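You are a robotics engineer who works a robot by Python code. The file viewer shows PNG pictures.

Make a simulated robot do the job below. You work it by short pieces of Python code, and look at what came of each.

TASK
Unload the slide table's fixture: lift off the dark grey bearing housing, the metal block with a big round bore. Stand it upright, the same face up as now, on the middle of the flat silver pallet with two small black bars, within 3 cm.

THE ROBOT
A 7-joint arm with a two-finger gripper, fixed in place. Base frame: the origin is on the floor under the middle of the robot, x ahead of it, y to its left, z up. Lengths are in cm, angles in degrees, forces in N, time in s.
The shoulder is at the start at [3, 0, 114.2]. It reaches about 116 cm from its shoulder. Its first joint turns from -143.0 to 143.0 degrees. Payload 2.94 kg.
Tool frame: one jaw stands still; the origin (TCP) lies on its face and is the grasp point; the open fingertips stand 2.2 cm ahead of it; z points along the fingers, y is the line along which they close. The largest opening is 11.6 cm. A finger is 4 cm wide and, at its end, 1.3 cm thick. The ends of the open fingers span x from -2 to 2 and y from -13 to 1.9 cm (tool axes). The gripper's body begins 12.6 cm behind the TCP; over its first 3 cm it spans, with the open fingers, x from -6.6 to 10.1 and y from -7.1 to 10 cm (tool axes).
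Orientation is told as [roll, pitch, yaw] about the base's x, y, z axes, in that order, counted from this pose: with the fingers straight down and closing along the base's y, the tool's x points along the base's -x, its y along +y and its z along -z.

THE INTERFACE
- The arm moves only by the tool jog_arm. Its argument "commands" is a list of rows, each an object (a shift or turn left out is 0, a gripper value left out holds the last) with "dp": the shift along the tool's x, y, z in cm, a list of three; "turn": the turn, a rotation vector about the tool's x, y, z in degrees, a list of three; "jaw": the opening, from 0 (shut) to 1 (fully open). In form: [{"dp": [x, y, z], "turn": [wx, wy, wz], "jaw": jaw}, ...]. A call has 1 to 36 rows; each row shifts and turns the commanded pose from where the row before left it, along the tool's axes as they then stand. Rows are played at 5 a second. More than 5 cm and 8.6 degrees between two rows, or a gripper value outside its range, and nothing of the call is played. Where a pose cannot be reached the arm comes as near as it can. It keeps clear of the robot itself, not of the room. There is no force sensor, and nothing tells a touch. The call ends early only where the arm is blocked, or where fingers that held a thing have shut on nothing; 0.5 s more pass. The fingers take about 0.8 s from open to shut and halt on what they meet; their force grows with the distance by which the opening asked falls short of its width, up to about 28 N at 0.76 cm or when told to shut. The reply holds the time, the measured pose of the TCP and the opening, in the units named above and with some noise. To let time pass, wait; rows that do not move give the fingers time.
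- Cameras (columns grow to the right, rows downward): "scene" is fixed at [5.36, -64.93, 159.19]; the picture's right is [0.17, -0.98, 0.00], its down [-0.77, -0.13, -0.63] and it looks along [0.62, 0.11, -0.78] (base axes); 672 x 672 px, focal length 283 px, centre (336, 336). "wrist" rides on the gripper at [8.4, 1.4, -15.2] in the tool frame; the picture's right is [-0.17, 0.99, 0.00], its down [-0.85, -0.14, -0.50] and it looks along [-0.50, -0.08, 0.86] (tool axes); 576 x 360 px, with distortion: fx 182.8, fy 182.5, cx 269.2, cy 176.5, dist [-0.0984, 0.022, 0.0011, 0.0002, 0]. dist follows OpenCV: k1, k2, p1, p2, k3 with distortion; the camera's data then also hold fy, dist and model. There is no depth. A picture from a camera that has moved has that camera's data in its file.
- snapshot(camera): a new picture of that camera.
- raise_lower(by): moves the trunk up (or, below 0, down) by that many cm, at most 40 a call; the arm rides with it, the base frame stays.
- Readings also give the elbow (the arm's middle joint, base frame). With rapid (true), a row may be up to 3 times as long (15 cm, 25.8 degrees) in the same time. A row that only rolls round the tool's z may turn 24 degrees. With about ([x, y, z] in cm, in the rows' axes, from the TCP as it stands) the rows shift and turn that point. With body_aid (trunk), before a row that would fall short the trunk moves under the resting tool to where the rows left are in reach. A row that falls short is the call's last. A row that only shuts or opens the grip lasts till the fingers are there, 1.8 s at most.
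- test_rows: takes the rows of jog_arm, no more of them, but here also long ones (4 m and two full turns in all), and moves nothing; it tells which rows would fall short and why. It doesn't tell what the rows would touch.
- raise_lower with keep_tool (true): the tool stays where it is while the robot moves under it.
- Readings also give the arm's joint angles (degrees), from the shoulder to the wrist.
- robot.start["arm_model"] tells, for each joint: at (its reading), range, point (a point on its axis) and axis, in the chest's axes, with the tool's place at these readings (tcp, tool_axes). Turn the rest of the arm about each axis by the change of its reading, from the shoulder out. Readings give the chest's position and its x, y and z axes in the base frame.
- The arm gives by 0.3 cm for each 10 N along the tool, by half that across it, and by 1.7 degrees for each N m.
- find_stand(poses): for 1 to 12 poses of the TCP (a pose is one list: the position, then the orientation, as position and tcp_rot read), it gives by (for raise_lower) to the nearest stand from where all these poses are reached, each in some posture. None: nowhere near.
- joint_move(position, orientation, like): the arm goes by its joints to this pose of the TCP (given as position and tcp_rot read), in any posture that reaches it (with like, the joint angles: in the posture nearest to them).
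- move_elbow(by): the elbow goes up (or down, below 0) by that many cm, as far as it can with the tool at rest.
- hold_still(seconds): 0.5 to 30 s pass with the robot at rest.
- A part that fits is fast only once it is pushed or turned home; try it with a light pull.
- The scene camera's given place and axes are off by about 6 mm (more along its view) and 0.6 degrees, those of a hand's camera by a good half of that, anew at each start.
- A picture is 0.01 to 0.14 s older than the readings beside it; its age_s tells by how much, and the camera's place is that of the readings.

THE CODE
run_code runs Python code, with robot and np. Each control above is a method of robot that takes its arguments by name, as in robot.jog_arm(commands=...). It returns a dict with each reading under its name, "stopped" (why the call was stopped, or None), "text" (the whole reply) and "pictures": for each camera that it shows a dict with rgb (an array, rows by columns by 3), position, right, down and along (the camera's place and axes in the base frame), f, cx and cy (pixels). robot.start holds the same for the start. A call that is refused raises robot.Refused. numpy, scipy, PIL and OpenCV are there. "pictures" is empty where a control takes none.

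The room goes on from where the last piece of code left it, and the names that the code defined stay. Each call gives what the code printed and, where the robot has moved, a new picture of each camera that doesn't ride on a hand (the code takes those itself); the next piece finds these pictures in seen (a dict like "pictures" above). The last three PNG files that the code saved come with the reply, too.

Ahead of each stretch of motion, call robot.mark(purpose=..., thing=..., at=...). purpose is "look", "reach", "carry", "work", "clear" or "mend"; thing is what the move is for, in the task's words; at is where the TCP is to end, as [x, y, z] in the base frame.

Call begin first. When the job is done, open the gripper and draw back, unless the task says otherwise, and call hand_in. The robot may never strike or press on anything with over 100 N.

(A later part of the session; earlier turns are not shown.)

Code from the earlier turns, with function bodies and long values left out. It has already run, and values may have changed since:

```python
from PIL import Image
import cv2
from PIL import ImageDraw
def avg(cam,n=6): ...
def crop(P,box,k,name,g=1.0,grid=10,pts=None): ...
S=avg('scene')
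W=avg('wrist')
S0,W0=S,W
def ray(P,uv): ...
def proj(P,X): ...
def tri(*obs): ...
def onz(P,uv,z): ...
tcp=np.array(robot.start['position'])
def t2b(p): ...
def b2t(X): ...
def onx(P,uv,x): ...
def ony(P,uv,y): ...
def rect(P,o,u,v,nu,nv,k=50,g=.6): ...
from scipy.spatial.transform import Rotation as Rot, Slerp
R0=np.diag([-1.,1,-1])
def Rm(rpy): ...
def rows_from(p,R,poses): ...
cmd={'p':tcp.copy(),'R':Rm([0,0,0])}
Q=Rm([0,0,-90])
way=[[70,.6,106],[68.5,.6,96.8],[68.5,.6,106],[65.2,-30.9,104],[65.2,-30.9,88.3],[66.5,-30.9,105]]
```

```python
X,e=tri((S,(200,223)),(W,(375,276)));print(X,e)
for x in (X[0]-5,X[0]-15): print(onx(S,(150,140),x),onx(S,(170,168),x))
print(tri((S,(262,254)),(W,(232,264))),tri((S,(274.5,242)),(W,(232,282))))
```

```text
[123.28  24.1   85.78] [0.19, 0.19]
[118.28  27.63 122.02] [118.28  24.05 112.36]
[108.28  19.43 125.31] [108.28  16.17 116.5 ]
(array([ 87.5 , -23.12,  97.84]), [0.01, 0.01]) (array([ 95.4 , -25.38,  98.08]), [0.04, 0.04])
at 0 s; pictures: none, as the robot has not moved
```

```python
def ease(n): t=np.arange(1,n+1)/n; return (1-np.cos(np.pi*t))/2
def bez(ctrl,s):
    c=[np.array(k,float) for k in ctrl]
    while len(c)>1: c=[(1-s)*a+s*b for a,b in zip(c,c[1:])]
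    return c[0]
def play(poses):
    rows=rows_from(cmd['p'],cmd['R'],poses)
    r=robot.jog_arm(commands=rows)
    cmd['p']=np.array(poses[-1][0],float);cmd['R']=poses[-1][1]
    print(r['text'],'\nstopped:',r['stopped']);return r
goal=[70.0,0.6,105.5]
robot.mark(purpose='reach',thing='bearing housing',at=goal)
ctrl=[cmd['p'],[67,-1.2,111],goal]
r=play([(bez(ctrl,s),Rm([0,0,-90*s]),1-.4*min(1,s*1.3)) for s in ease(17)])
S1=avg('scene');W1=avg('wrist')
crop(W1,(0,0,576,360),2,'a.png',g=.7,grid=50)
crop(S1,(130,200,260,320),8,'b.png',g=.7)
```

```text
clock: 4.5
position: [69.91, 0.59, 105.6]
tcp_rot: [0.0, 0.0, -90.0]
finger_gap: 6.92
joint angles: [0.9, 21.4, -1.0, 9.6, 0.9, 25.8, 90.7]
elbow: [48.65, 0.44, 145.24]
joints allow a turn about the tool's z of: [80.0, -270.0]
trunk travel left (down, up): [-32.0, 17.0]
chest position: [0.31, -0.03, 122.69]
chest axes: [[1.0, 0.0, -0.0023], [0.0, 1.0, 0.0], [0.0023, 0.0, 1.0]] 
stopped: None
at 4 s; pictures: scene, a.png, b.png
```

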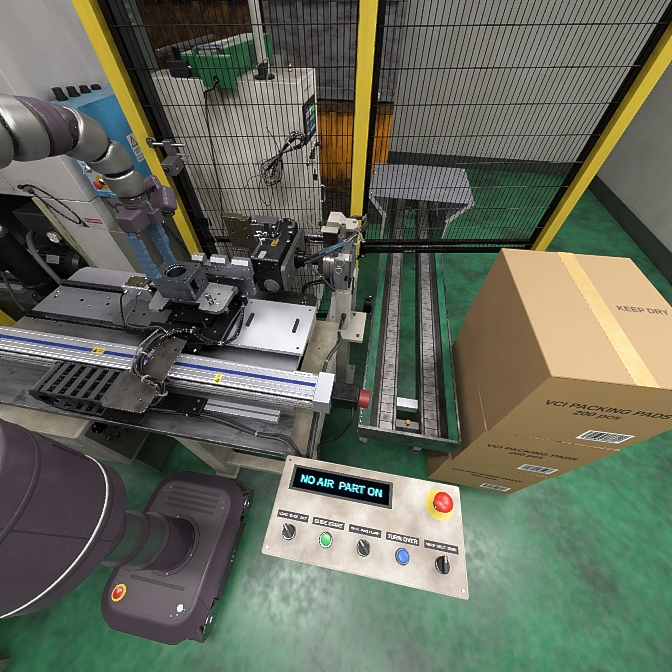

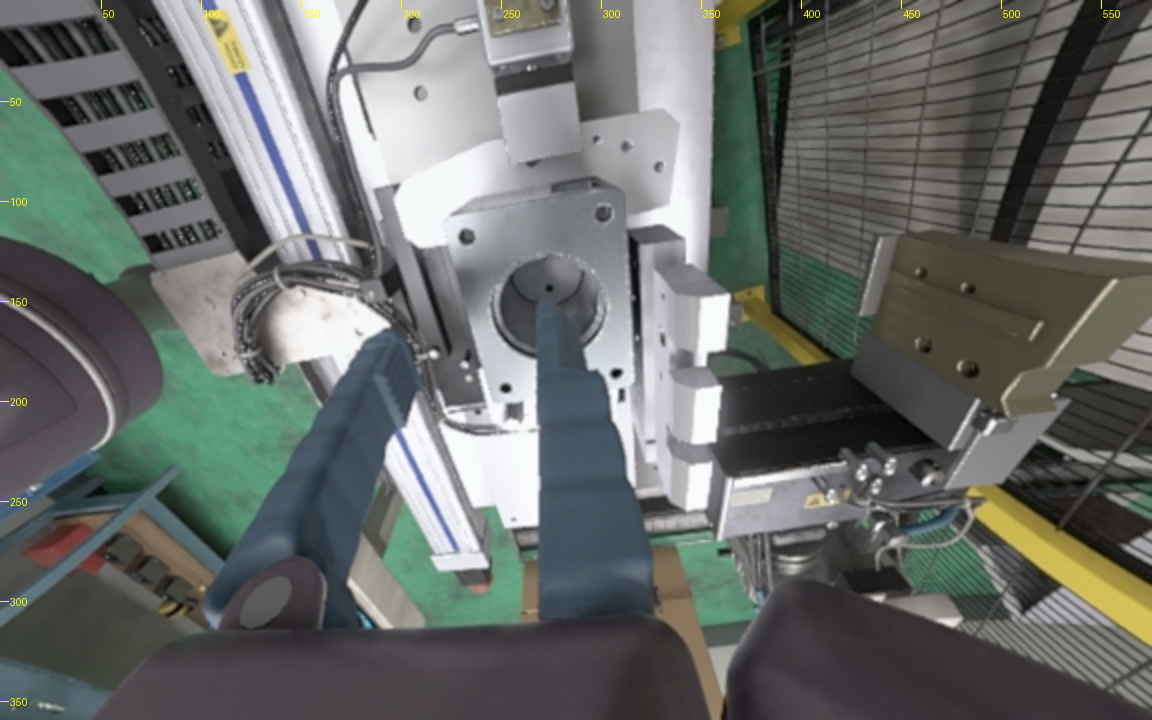

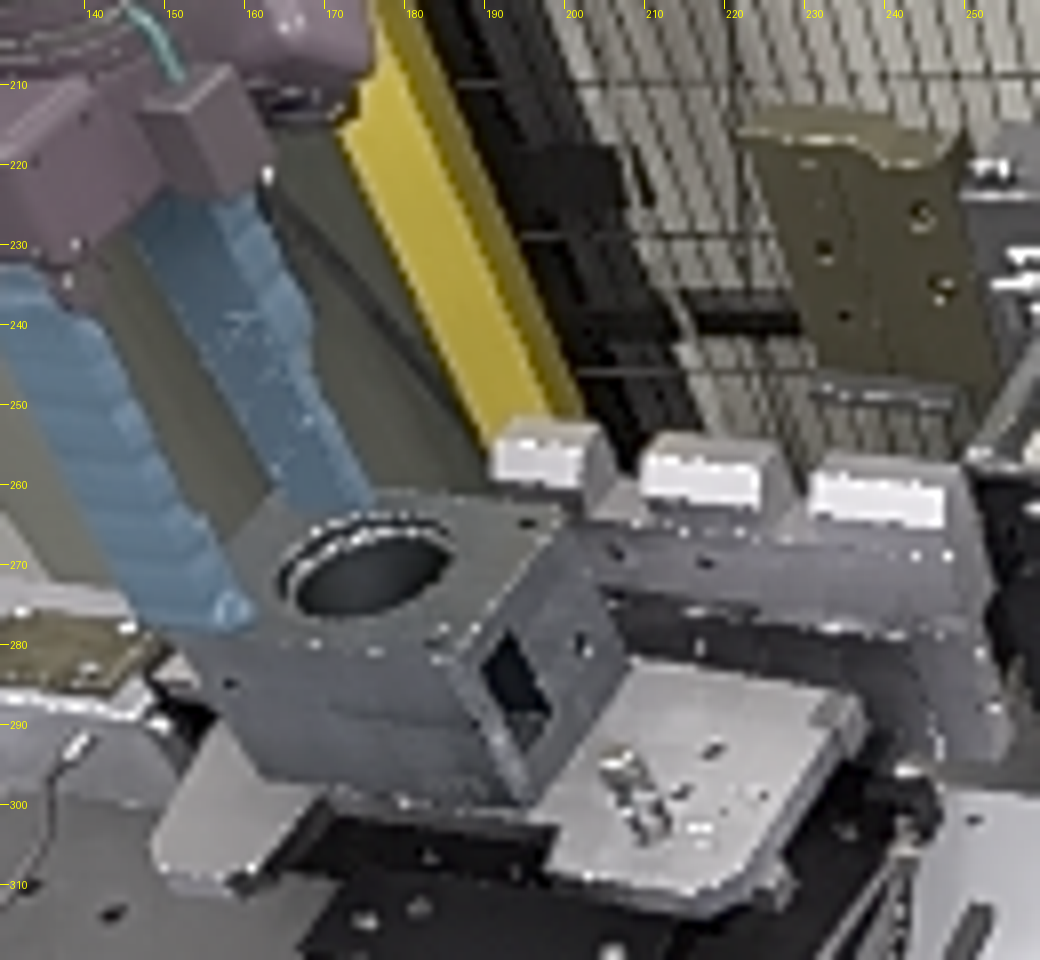

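```python
crop(W1,(210,80,330,210),8,'a.png',g=.8)
rect(W1,[79,10,100.1],[0,-1,0],[-1,0,0],19,16,g=.9).save('b.png')
crop(W1,(150,140,310,250),7,'c.png',g=.5)
print({k:v for k,v in W1.items() if k!='rgb'})
```

```text
{'position': array([ 71.22,   9.  , 120.72]), 'right': array([ 9.862e-01, -1.653e-01, -3.000e-04]), 'down': array([-0.1428, -0.8528,  0.5024]), 'along': array([-0.0833, -0.4954, -0.8646]), 'f': 182.8, 'cx': 269.2, 'cy': 176.5, 'fy': 182.5, 'dist': array([-0.0984,  0.022 ,  0.0011,  0.0002,  0.    ]), 'model': 'radial', 'age_s': 0.027}
at 4 s; pictures: a.png, b.png, c.png
```

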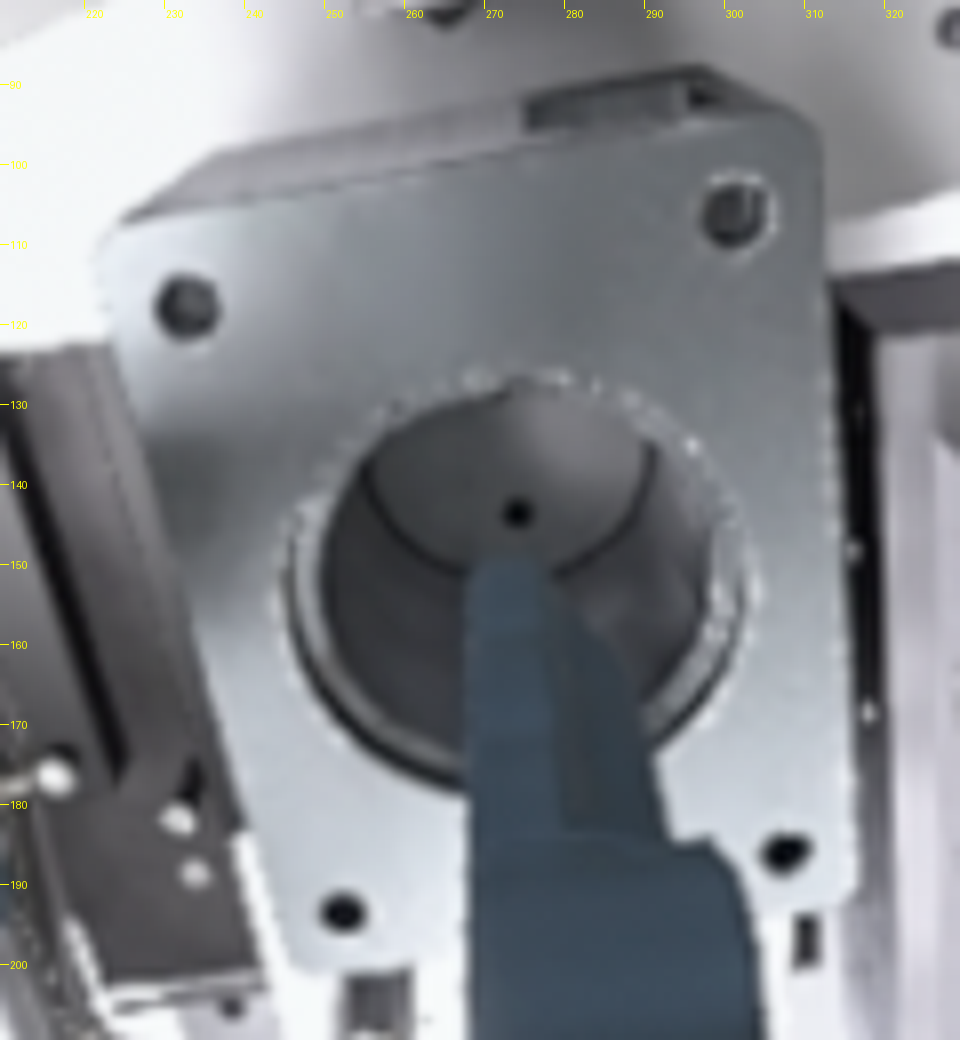

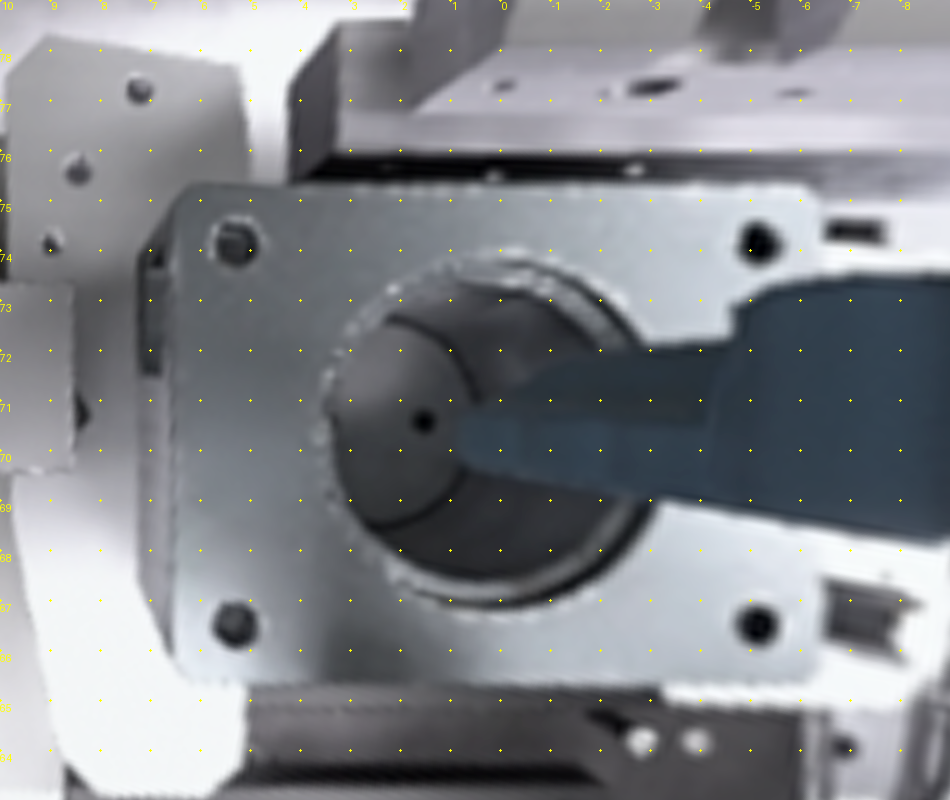

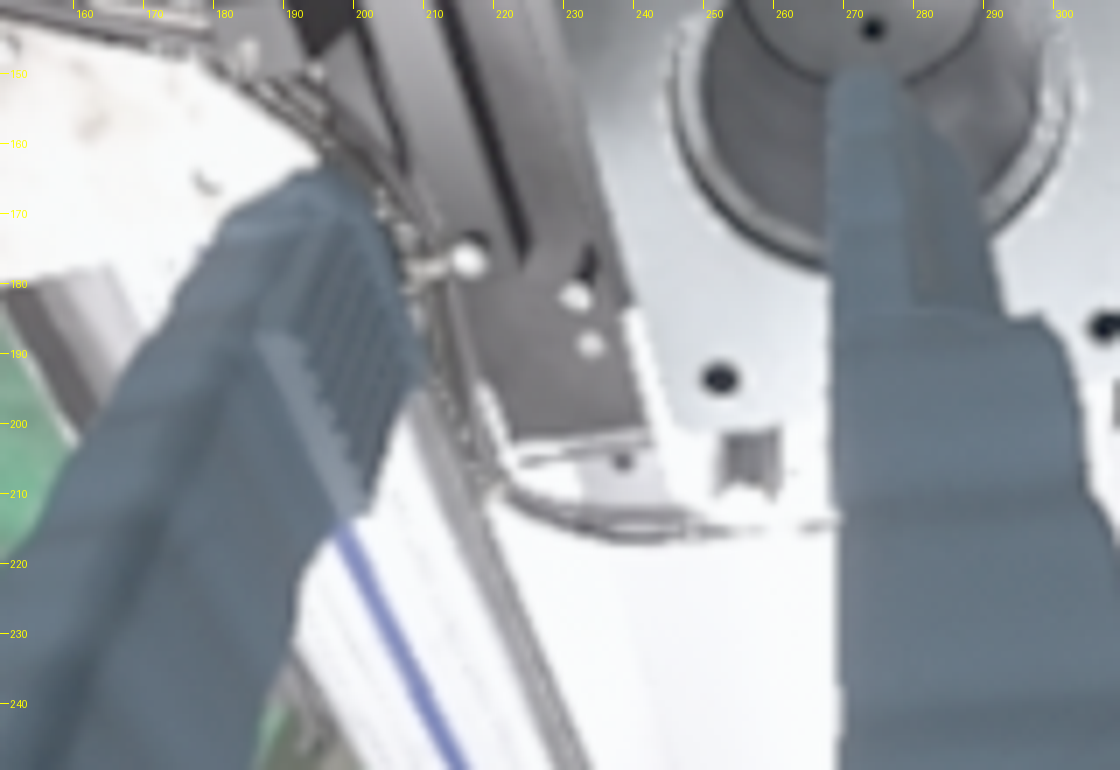

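```python
from scipy.optimize import least_squares
def meanpose(n=8):
    L=[robot.snapshot(camera='wrist') for _ in range(n)]
    return L
L=meanpose(2); print(L[0].keys(), L[0]['text'])
def blob(P,uv,r=3,dark=True):
    g=P['rgb'].astype(float).mean(2);u,v=uv
    for _ in range(3):
        x0,y0=int(round(u)),int(round(v));a=g[y0-r:y0+r+1,x0-r:x0+r+1]
        bg=np.median(np.r_[a[0],a[-1],a[:,0],a[:,-1]]);w=(bg-a) if dark else (a-bg)
        w=np.clip(w-.3*w.max(),0,None);Y,X=np.mgrid[y0-r:y0+r+1,x0-r:x0+r+1];u,v=(w*X).sum()/w.sum(),(w*Y).sum()/w.sum()
    return (round(u,2),round(v,2))
crop(W1,(170,0,350,110),6,'a.png')
crop(W0,(350,110,450,210),9,'b.png')
crop(W1,(200,190,300,300),9,'c.png',g=2)
```

```text
dict_keys(['stopped', 'text', 'taken', 'pictures']) taken
at 4 s; pictures: a.png, b.png, c.png
```

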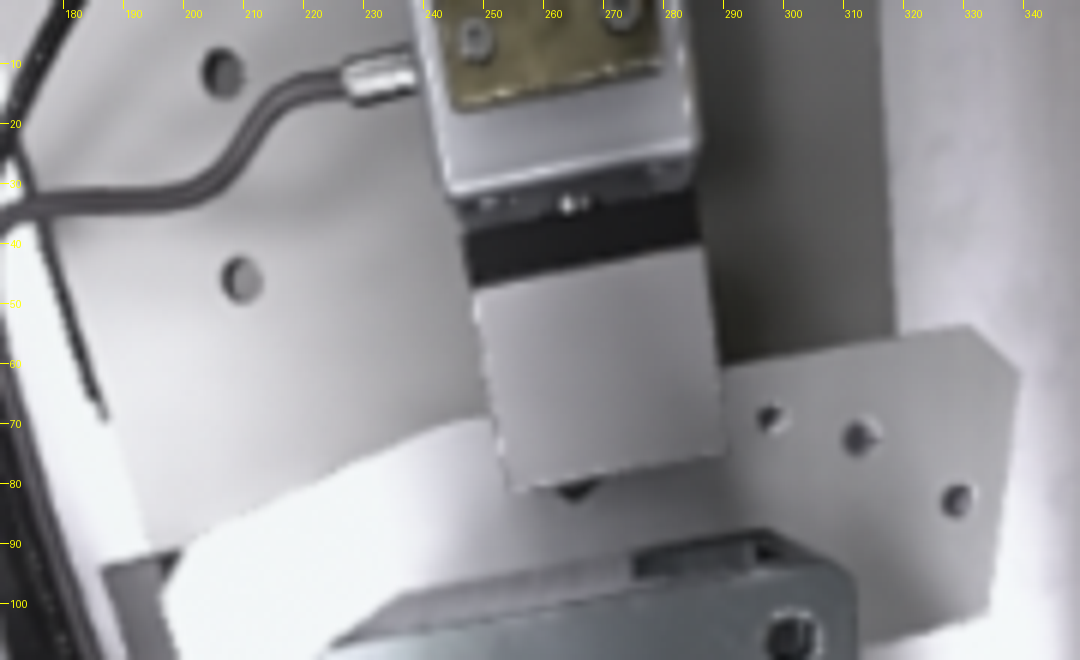

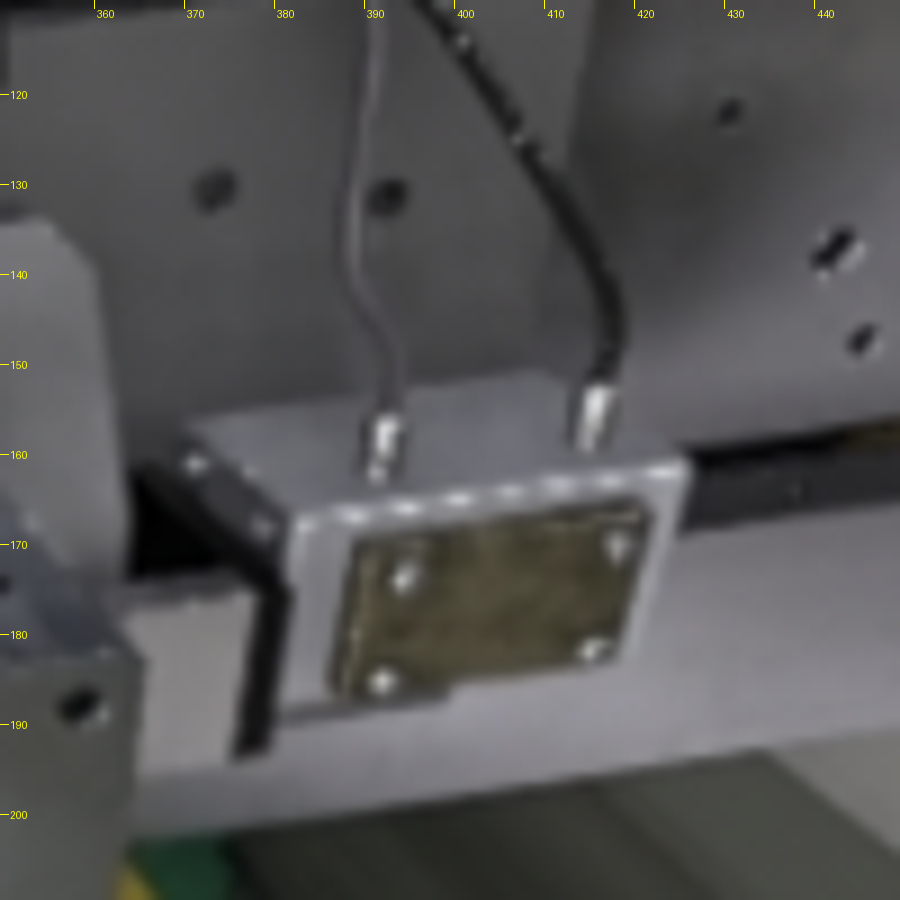

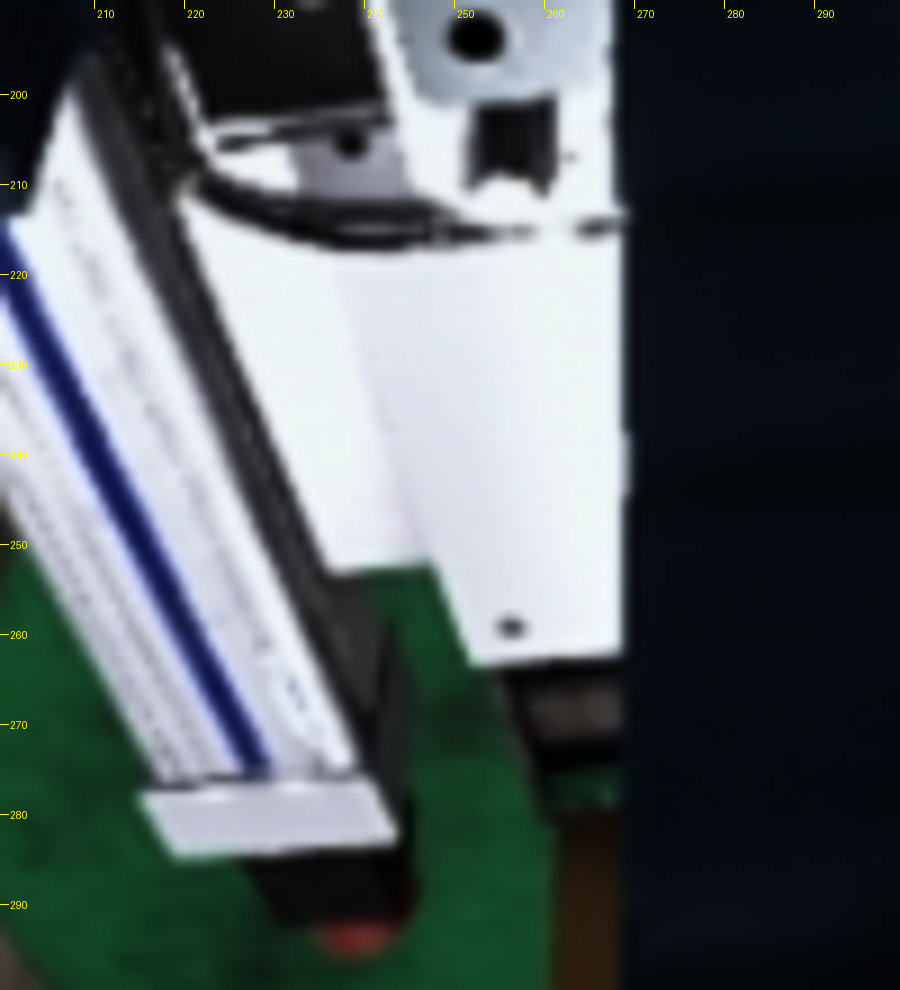

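```python
obs={
'hFL':[('S',(166.7,261.4)),('W0',(355.3,220.1)),('W1',(301.2,106.2))],
'hNL':[('W0',(358.6,188)),('W1',(232.8,117.8))],
'hNR':[('S',(184.3,279.6)),('W1',(252.4,193.7))],
'hFR':[('S',(195.4,264.8)),('W1',(307.6,186.1))],
'pNR':[('S',blob(S0,(297.2,347.4))),('W0',blob(W0,(142.3,151.2))),('W1',blob(W1,(256.3,259.2)))],
'pFR':[('S',blob(S0,(309.5,309.5))),('W0',blob(W0,(170.6,204.6)))],
'pNL':[('W0',(224.9,135.3)),('W1',(238.5,205.5))],
'cNR':[('S',(301.5,353.3)),('W0',(132.5,145.7)),('W1',(251.7,263.5))],
'barR':[('S',(295.2,325.2)),('W0',(165.3,179.4))],
'barL':[('S',(249.6,319.2)),('W0',(223,170.7))],
'g1':[('S',(143.5,313.7)),('W0',(373.4,130.6)),('W1',(209.7,46))],
'g2':[('W0',(392.6,131.3)),('W1',(206.6,11.7))],
'ph':[('S',(218.6,293.3)),('W0',(264,192.2))],
's1':[('S',(175.3,314.5)),('W0',(320.6,142.5))],
'lab':[('S',(262,254)),('W0',(232,264)),('W1',(375.5,248.5))],
}
cams={'S':S0,'W0':W0,'W1':W1}
def adj(P,e):
    P=dict(P);M=np.c_[P['right'],P['down'],P['along']]
    P['position']=P['position']+M@e[:3];M=M@Rot.from_rotvec(e[3:],degrees=True).as_matrix()
    P['right'],P['down'],P['along']=M.T;return P
names=list(obs);X0=np.array([tri(*[(cams[c],uv) for c,uv in obs[n]])[0] for n in names])
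def unpack(v): return {'S':adj(S0,v[:6]),'W0':adj(adj(W0,v[6:12]),v[12:18]),'W1':adj(adj(W1,v[6:12]),v[18:24])},v[24:].reshape(-1,3)
def res(v):
    C,X=unpack(v);r=[v[:6]/[.5,.5,.8,.5,.5,.5],v[6:12]/.3,v[12:24]/.05]
    for n,x in zip(names,X):
        for c,uv in obs[n]: r.append((proj(C[c],x)[0]-uv)/.4)
    r.append((X[:4,2]-X[:4,2].mean())/.05); r.append((X[4:8,2]-X[4:8,2].mean())/.05)
    for uv in [(267.7,155),(267.7,180)]:
        o,d=ray(C['W0'],uv);p=o+d*(tcp[0]-1.8-o[0])/d[0];r.append([(p[1]-(W0['position'][1]-1.4))/.07])
    return np.concatenate(r)
sol=least_squares(res,np.r_[np.zeros(24),X0.ravel()],loss='soft_l1')
C,X=unpack(sol.x);print(sol.x[:24].round(2),sol.cost)
for n,x in zip(names,X): print(n,x.round(2),[(proj(C[c],x)[0]-uv).round(1) for c,uv in obs[n]])
hc=X[:4].mean(0);print('centre',hc)
eS,eW=sol.x[:6],sol.x[6:12]
rect(C['W1'],[79,10,hc[2]],[0,-1,0],[-1,0,0],19,16,g=.9).save('b.png')
pp=np.array([onz(C['W1'],p,hc[2]-.5) for p in [(249.5,152),(251,160),(256,167.5),(263,173),(267,174.5),(290.5,167),(295,161),(297.7,154),(298.5,147),(251,143)]])
f=least_squares(lambda v:np.hypot(pp[:,0]-v[0],pp[:,1]-v[1])-v[2],[70,0,3]);print('bore',f.x,f.fun.round(2))
print('bottom',[onx(C['S'],p,hc[0]-5) for p in [(163,296.9),(180,299),(193,300.5)]],onx(C['W0'],(340,162),hc[0]-5))
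```

```text
[-0.21  0.04 -0.24 -0.07  0.04 -0.19 -0.11 -0.24 -0.1   0.03 -0.13 -0.2
 -0.01 -0.02  0.02  0.01 -0.01  0.01  0.01  0.01 -0.02 -0.01  0.01 -0.02] 4.599520866877902
hFL [ 73.95   5.67 100.33] [array([0.2, 0.1]), array([-0.1, -0.3]), array([ 0.1, -0.1])]
hNL [ 66.41   5.65 100.31] [array([-0.,  0.]), array([-0., -0.])]
hNR [ 66.42  -4.74 100.29] [array([-0.2, -0.3]), array([-0. ,  0.1])]
hFR [ 73.97  -4.69 100.31] [array([-0.1,  0.1]), array([0., 0.])]
pNR [ 58.21 -42.42  83.52] [array([-0. ,  0.1]), array([ 0.1, -0. ]), array([0.1, 0.1])]
pFR [ 76.13 -42.37  83.52] [array([ 0.1, -0.1]), array([ 0. , -0.1])]
pNL [ 58.12 -19.51  83.51] [array([ 0.3, -0.1]), array([0. , 0.5])]
cNR [ 56.26 -44.38  83.52] [array([-0., -0.]), array([-0. , -0.2]), array([ 0.2, -0. ])]
barR [ 67.05 -39.37  84.27] [array([-0.1,  0.1]), array([-0. ,  0.1])]
barL [ 67.09 -22.52  84.19] [array([ 0. , -0.1]), array([ 0. , -0.1])]
g1 [61.98 15.32 85.15] [array([0.1, 0.2]), array([0.1, 0.1]), array([-0.,  0.])]
g2 [62.82 20.04 85.05] [array([-0.3,  0.1]), array([-0.1, -0.1])]
ph [ 70.21 -11.92  92.05] [array([-0.,  0.]), array([-0.,  0.])]
s1 [62.36  2.35 86.88] [array([ 0. , -0.1]), array([ 0., -0.])]
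lab [ 86.84 -23.11  98.08] [array([-0. , -0.1]), array([-0.1,  0.1]), array([-0.1, -0.1])]
centre [ 70.18669094   0.47220569 100.31012923]
bore [70.15659844  0.50492846  3.00873287] [-0.05 -0.05 -0.03  0.08  0.11 -0.1  -0.09 -0.01  0.13  0.02]
bottom [array([65.19,  6.13, 91.99]), array([65.19, -0.22, 92.08]), array([65.19, -5.04, 92.2 ])] [65.19  5.04 92.19]
at 4 s; pictures: b.png
```

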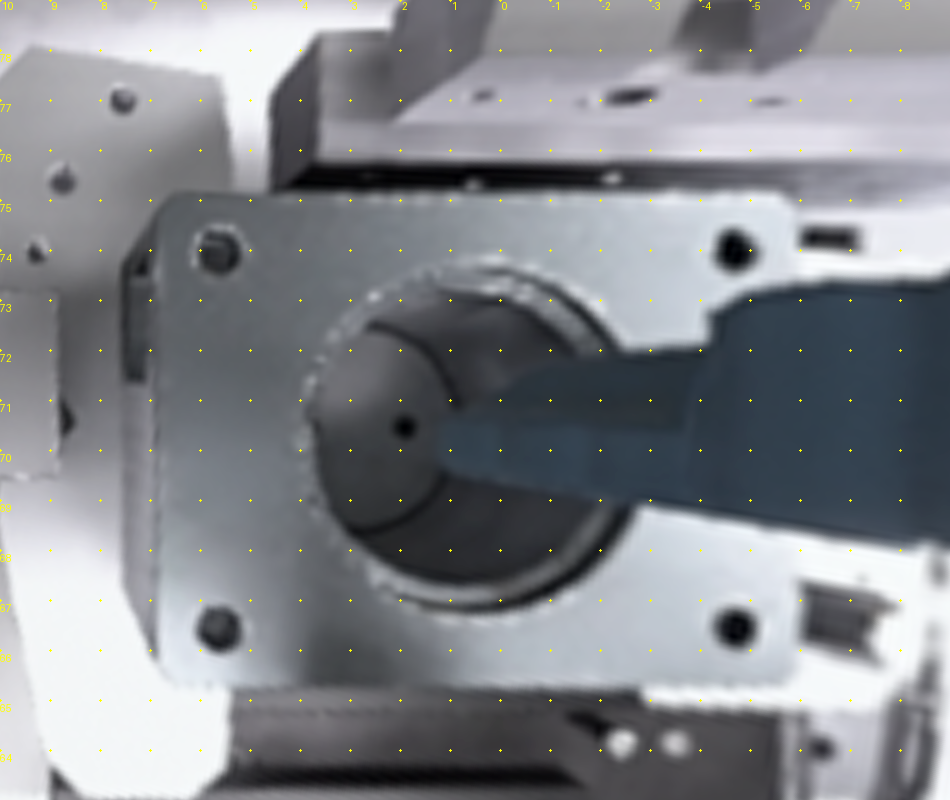

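```python
grasp=np.array([68.08,0.5,96.8])
robot.mark(purpose='reach',thing='bearing housing',at=grasp.tolist())
mid=np.array([69.0,0.52,100.9])
r=play([(bez([cmd['p'],mid],s),Q,None) for s in ease(6)])
S2=adj(avg('scene'),eS);W2=adj(avg('wrist'),eW)
crop(W2,(160,80,360,240),6,'a.png',g=.7)
crop(S2,(130,220,230,320),9,'b.png',g=.7)
rect(W2,[79,10,hc[2]],[0,-1,0],[-1,0,0],19,16,g=.9).save('c.png')
```

```text
clock: 6.0
position: [68.83, 0.44, 101.12]
tcp_rot: [0.0, 0.0, -90.0]
finger_gap: 6.92
joint angles: [1.0, 21.7, -1.0, 11.5, 0.9, 22.9, 90.4]
elbow: [49.04, 0.39, 143.23]
joints allow a turn about the tool's z of: [80.0, -270.0]
trunk travel left (down, up): [-32.0, 17.0]
chest position: [0.31, -0.12, 122.58]
chest axes: [[1.0, 0.0, -0.0024], [0.0, 1.0, 0.0], [0.0024, 0.0, 1.0]] 
stopped: None
at 6 s; pictures: scene, a.png, b.png, c.png
```

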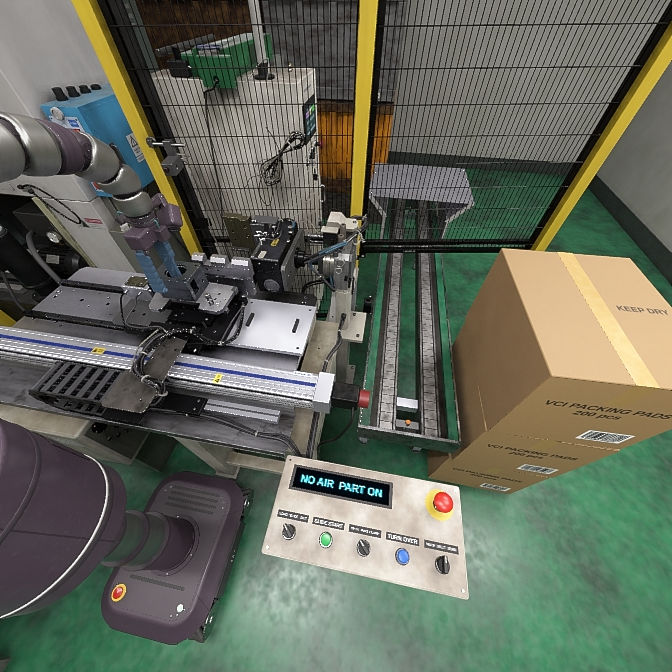

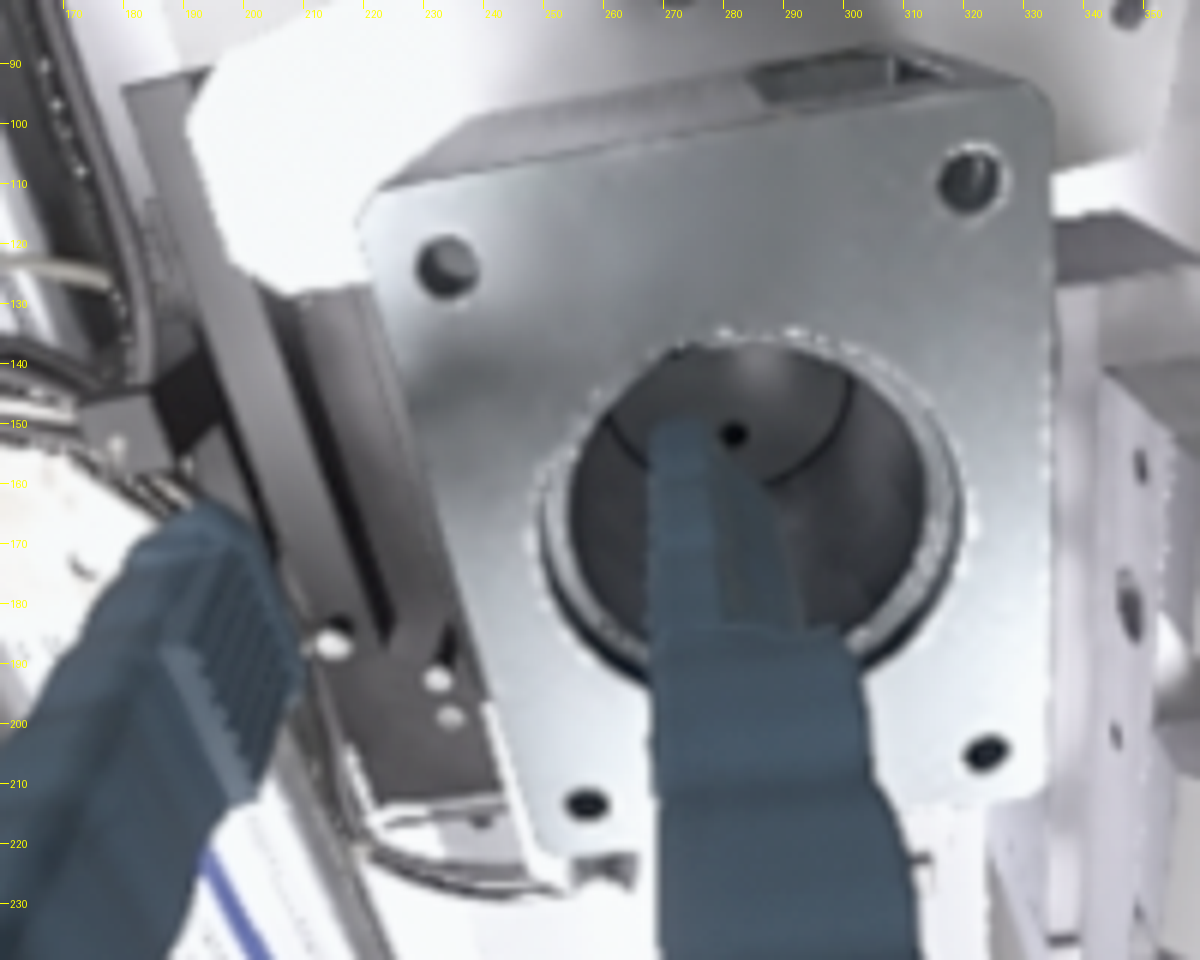

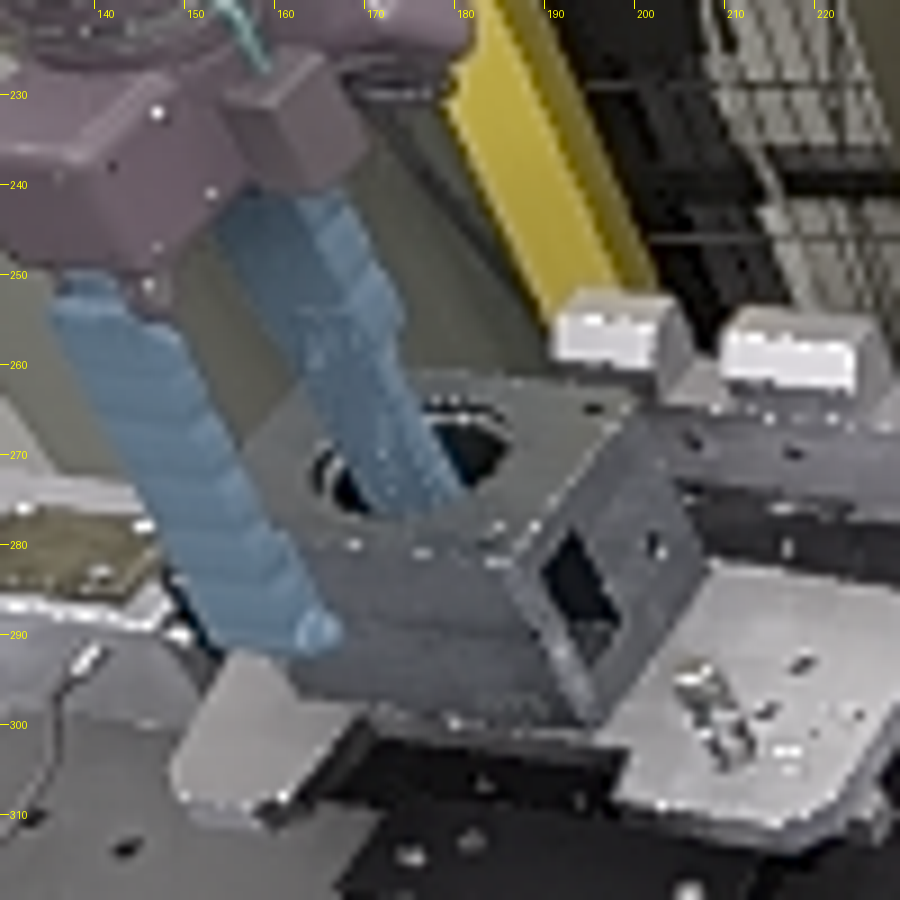

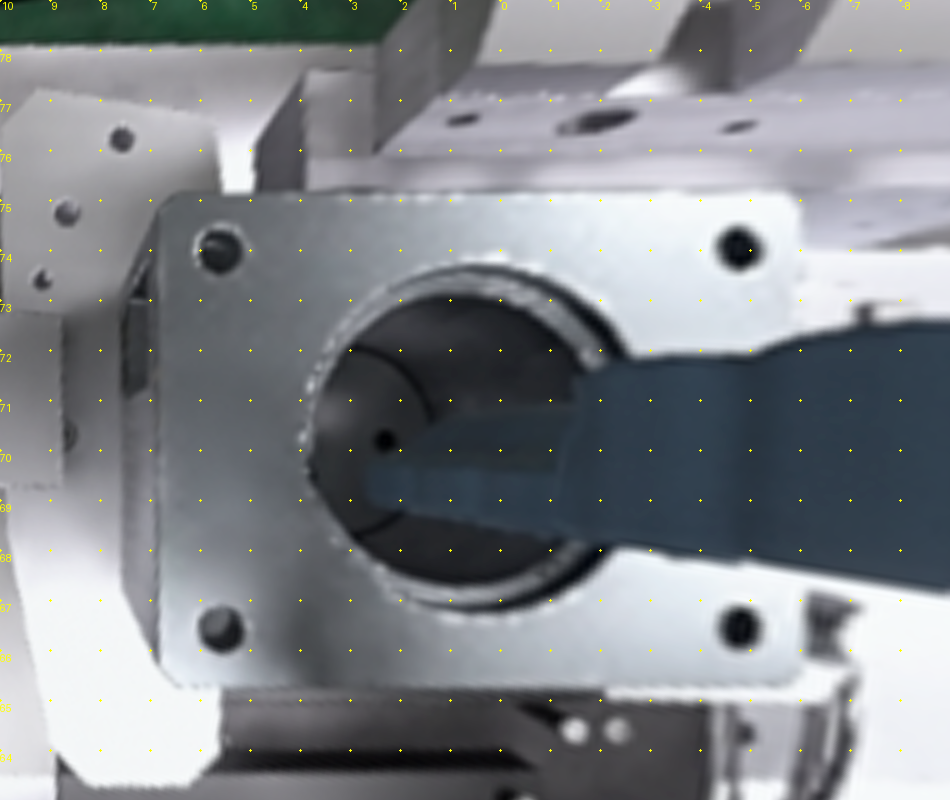

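```python
def tcp_of(P):
    Mt=np.array([[-1,0,0],[0,1,0],[0,0,-1.]])
    M0=np.c_[W0['right'],W0['down'],W0['along']];M=np.c_[P['right'],P['down'],P['along']]
    D=Rot.from_matrix(M@np.linalg.inv(M0))
    return (P['position']+D.apply([8.4,-1.35,-15.25])).round(2),D.as_euler('xyz',degrees=True).round(2)
poses=[(bez([cmd['p'],[68.6,.5,97.5],grasp],s),Q,.6-.15*s) for s in ease(6)]
poses+=[(grasp,Q,0),(grasp,Q,0)]
r=play(poses)
w=avg('wrist');print(tcp_of(w))
S3=adj(avg('scene'),eS);W3=adj(w,eW)
crop(W3,(160,80,400,280),5,'a.png',g=.7)
crop(S3,(130,220,230,320),9,'b.png',g=.7)
rect(W3,[79,10,hc[2]],[0,-1,0],[-1,0,0],19,16,g=.9).save('c.png')
```

```text
clock: 8.0
position: [67.8, 0.43, 97.03]
tcp_rot: [-0.3, 0.1, -89.3]
finger_gap: 2.31
joint angles: [1.0, 22.3, -1.0, 12.8, 1.0, 20.7, 89.7]
elbow: [49.35, 0.34, 141.04]
joints allow a turn about the tool's z of: [80.0, -270.0]
trunk travel left (down, up): [-32.0, 17.0]
chest position: [0.26, -0.11, 122.58]
chest axes: [[1.0, 0.0001, -0.0021], [-0.0001, 1.0, -0.0001], [0.0021, 0.0001, 1.0]] 
stopped: None
(array([67.69,  0.32, 96.83]), array([-3.000e-01,  4.000e-02, -8.947e+01]))
at 8 s; pictures: scene, a.png, b.png, c.png
```

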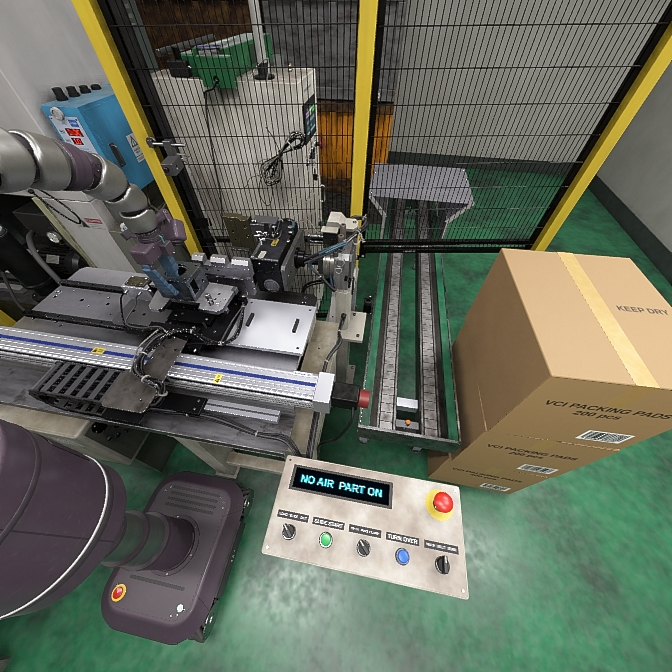

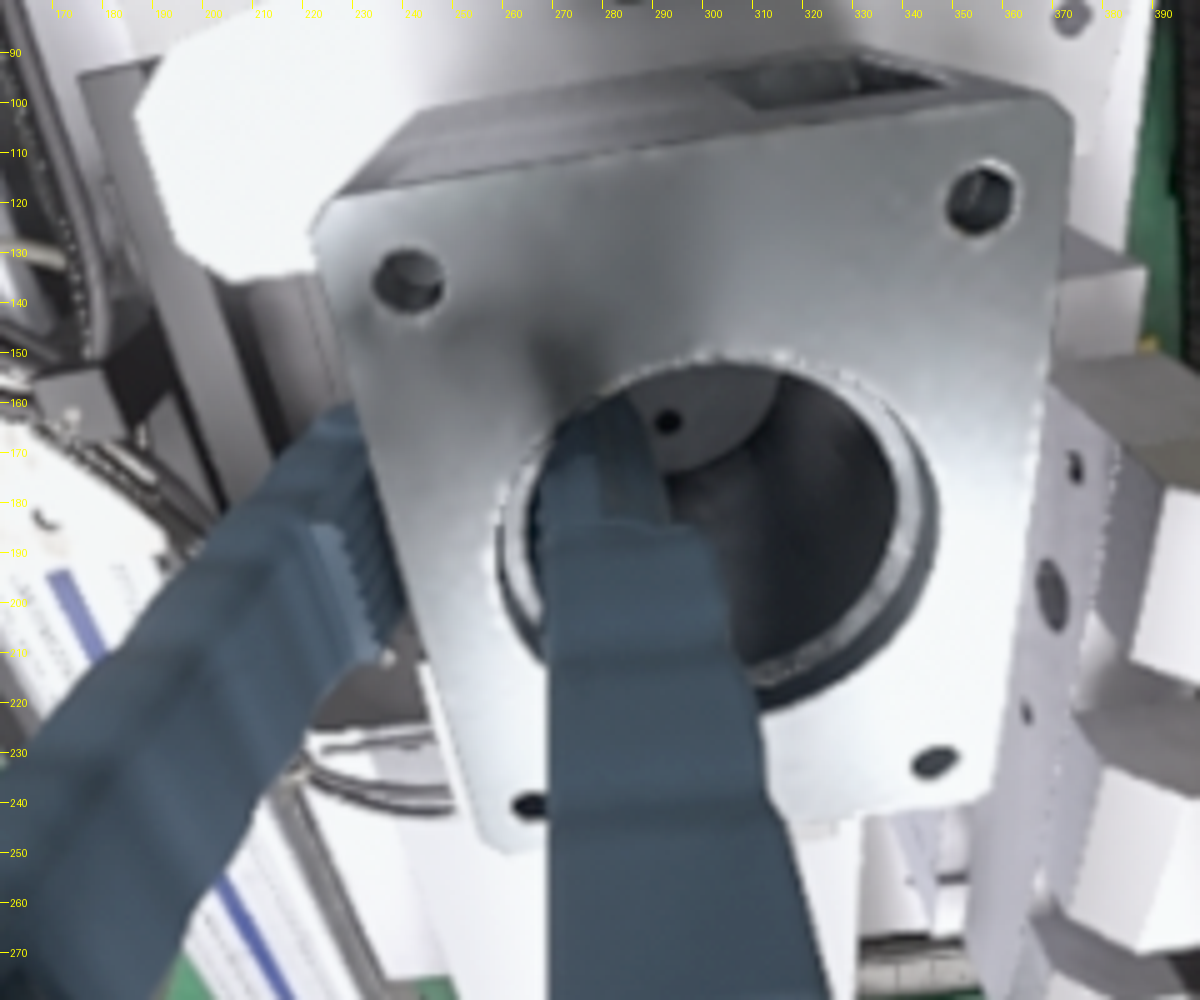

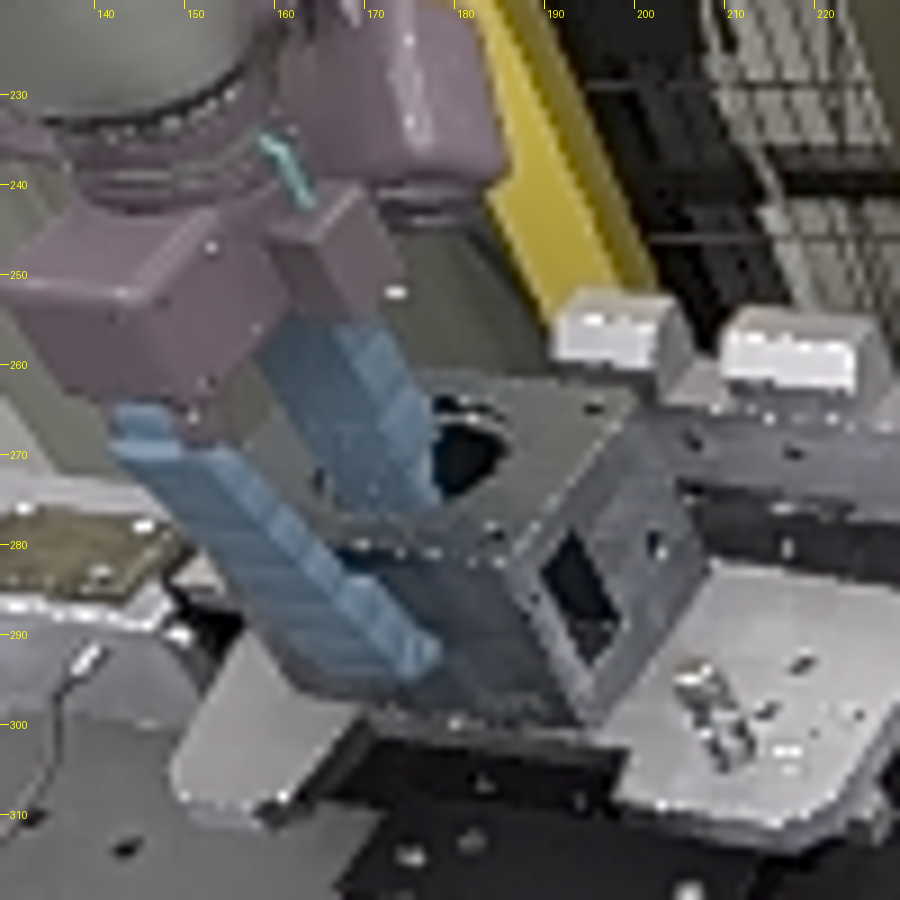

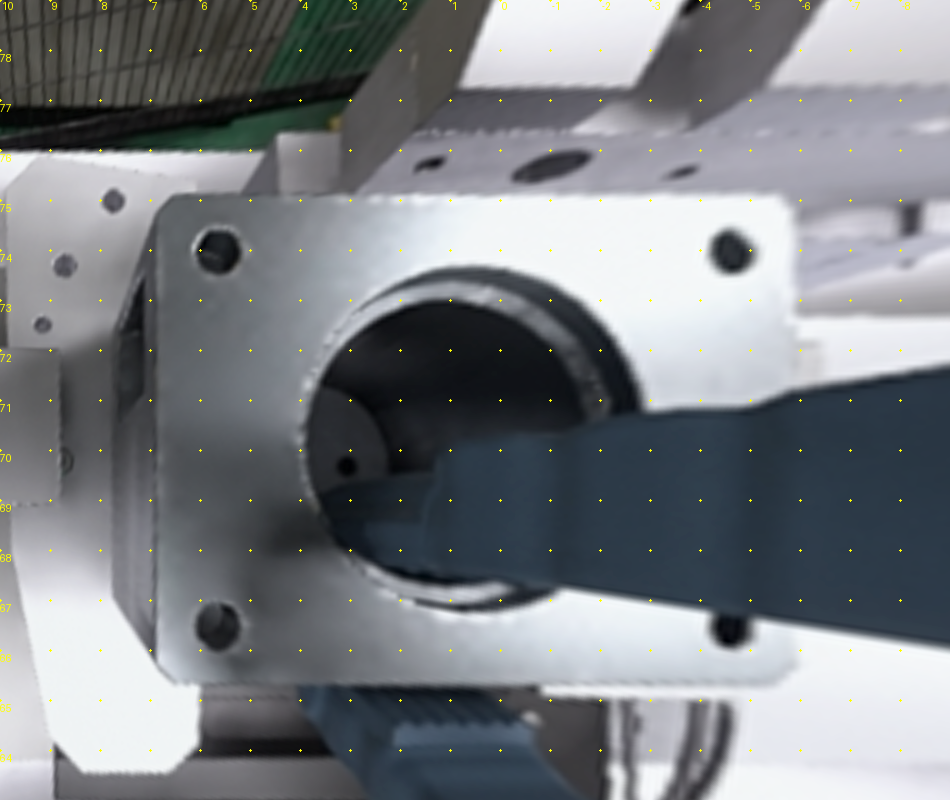

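```python
robot.mark(purpose='carry',thing='bearing housing',at=[64.7,-31.0,88.3])
b=cmd['p']+[-.2,-.12,0]
r=play([(b+[0,0,6.5*s],Q,0) for s in ease(10)])
w=avg('wrist');print(tcp_of(w))
S4=adj(avg('scene'),eS);W4=adj(w,eW)
crop(W4,(160,80,400,280),5,'a.png',g=.7)
crop(S4,(120,210,240,330),8,'b.png',g=.7)
for P in (W3,W4): print([blob(P,p,r) for p,r in [((241.5,136),10),((355.5,119.5),10),((346.5,232),7)]])
```

```text
clock: 10.5
position: [67.7, 0.5, 103.52]
tcp_rot: [-0.6, -0.2, -89.9]
finger_gap: 2.29
joint angles: [0.9, 20.3, -1.0, 12.4, 0.9, 23.3, 90.6]
elbow: [47.83, 0.12, 145.84]
joints allow a turn about the tool's z of: [80.0, -260.0]
trunk travel left (down, up): [-32.0, 17.0]
chest position: [0.36, -0.1, 122.59]
chest axes: [[1.0, 0.0, -0.0036], [0.0, 1.0, 0.0], [0.0036, 0.0, 1.0]] 
stopped: None
(array([ 67.74,   0.43, 103.41]), array([ -0.66,  -0.34, -90.03]))
[(np.float64(240.81), np.float64(136.78)), (np.float64(355.45), np.float64(120.13)), (np.float64(346.33), np.float64(232.01))]
[(np.float64(242.52), np.float64(136.63)), (np.float64(357.48), np.float64(121.78)), (np.float64(346.22), np.float64(232.63))]
at 10 s; pictures: scene, a.png, b.png
```

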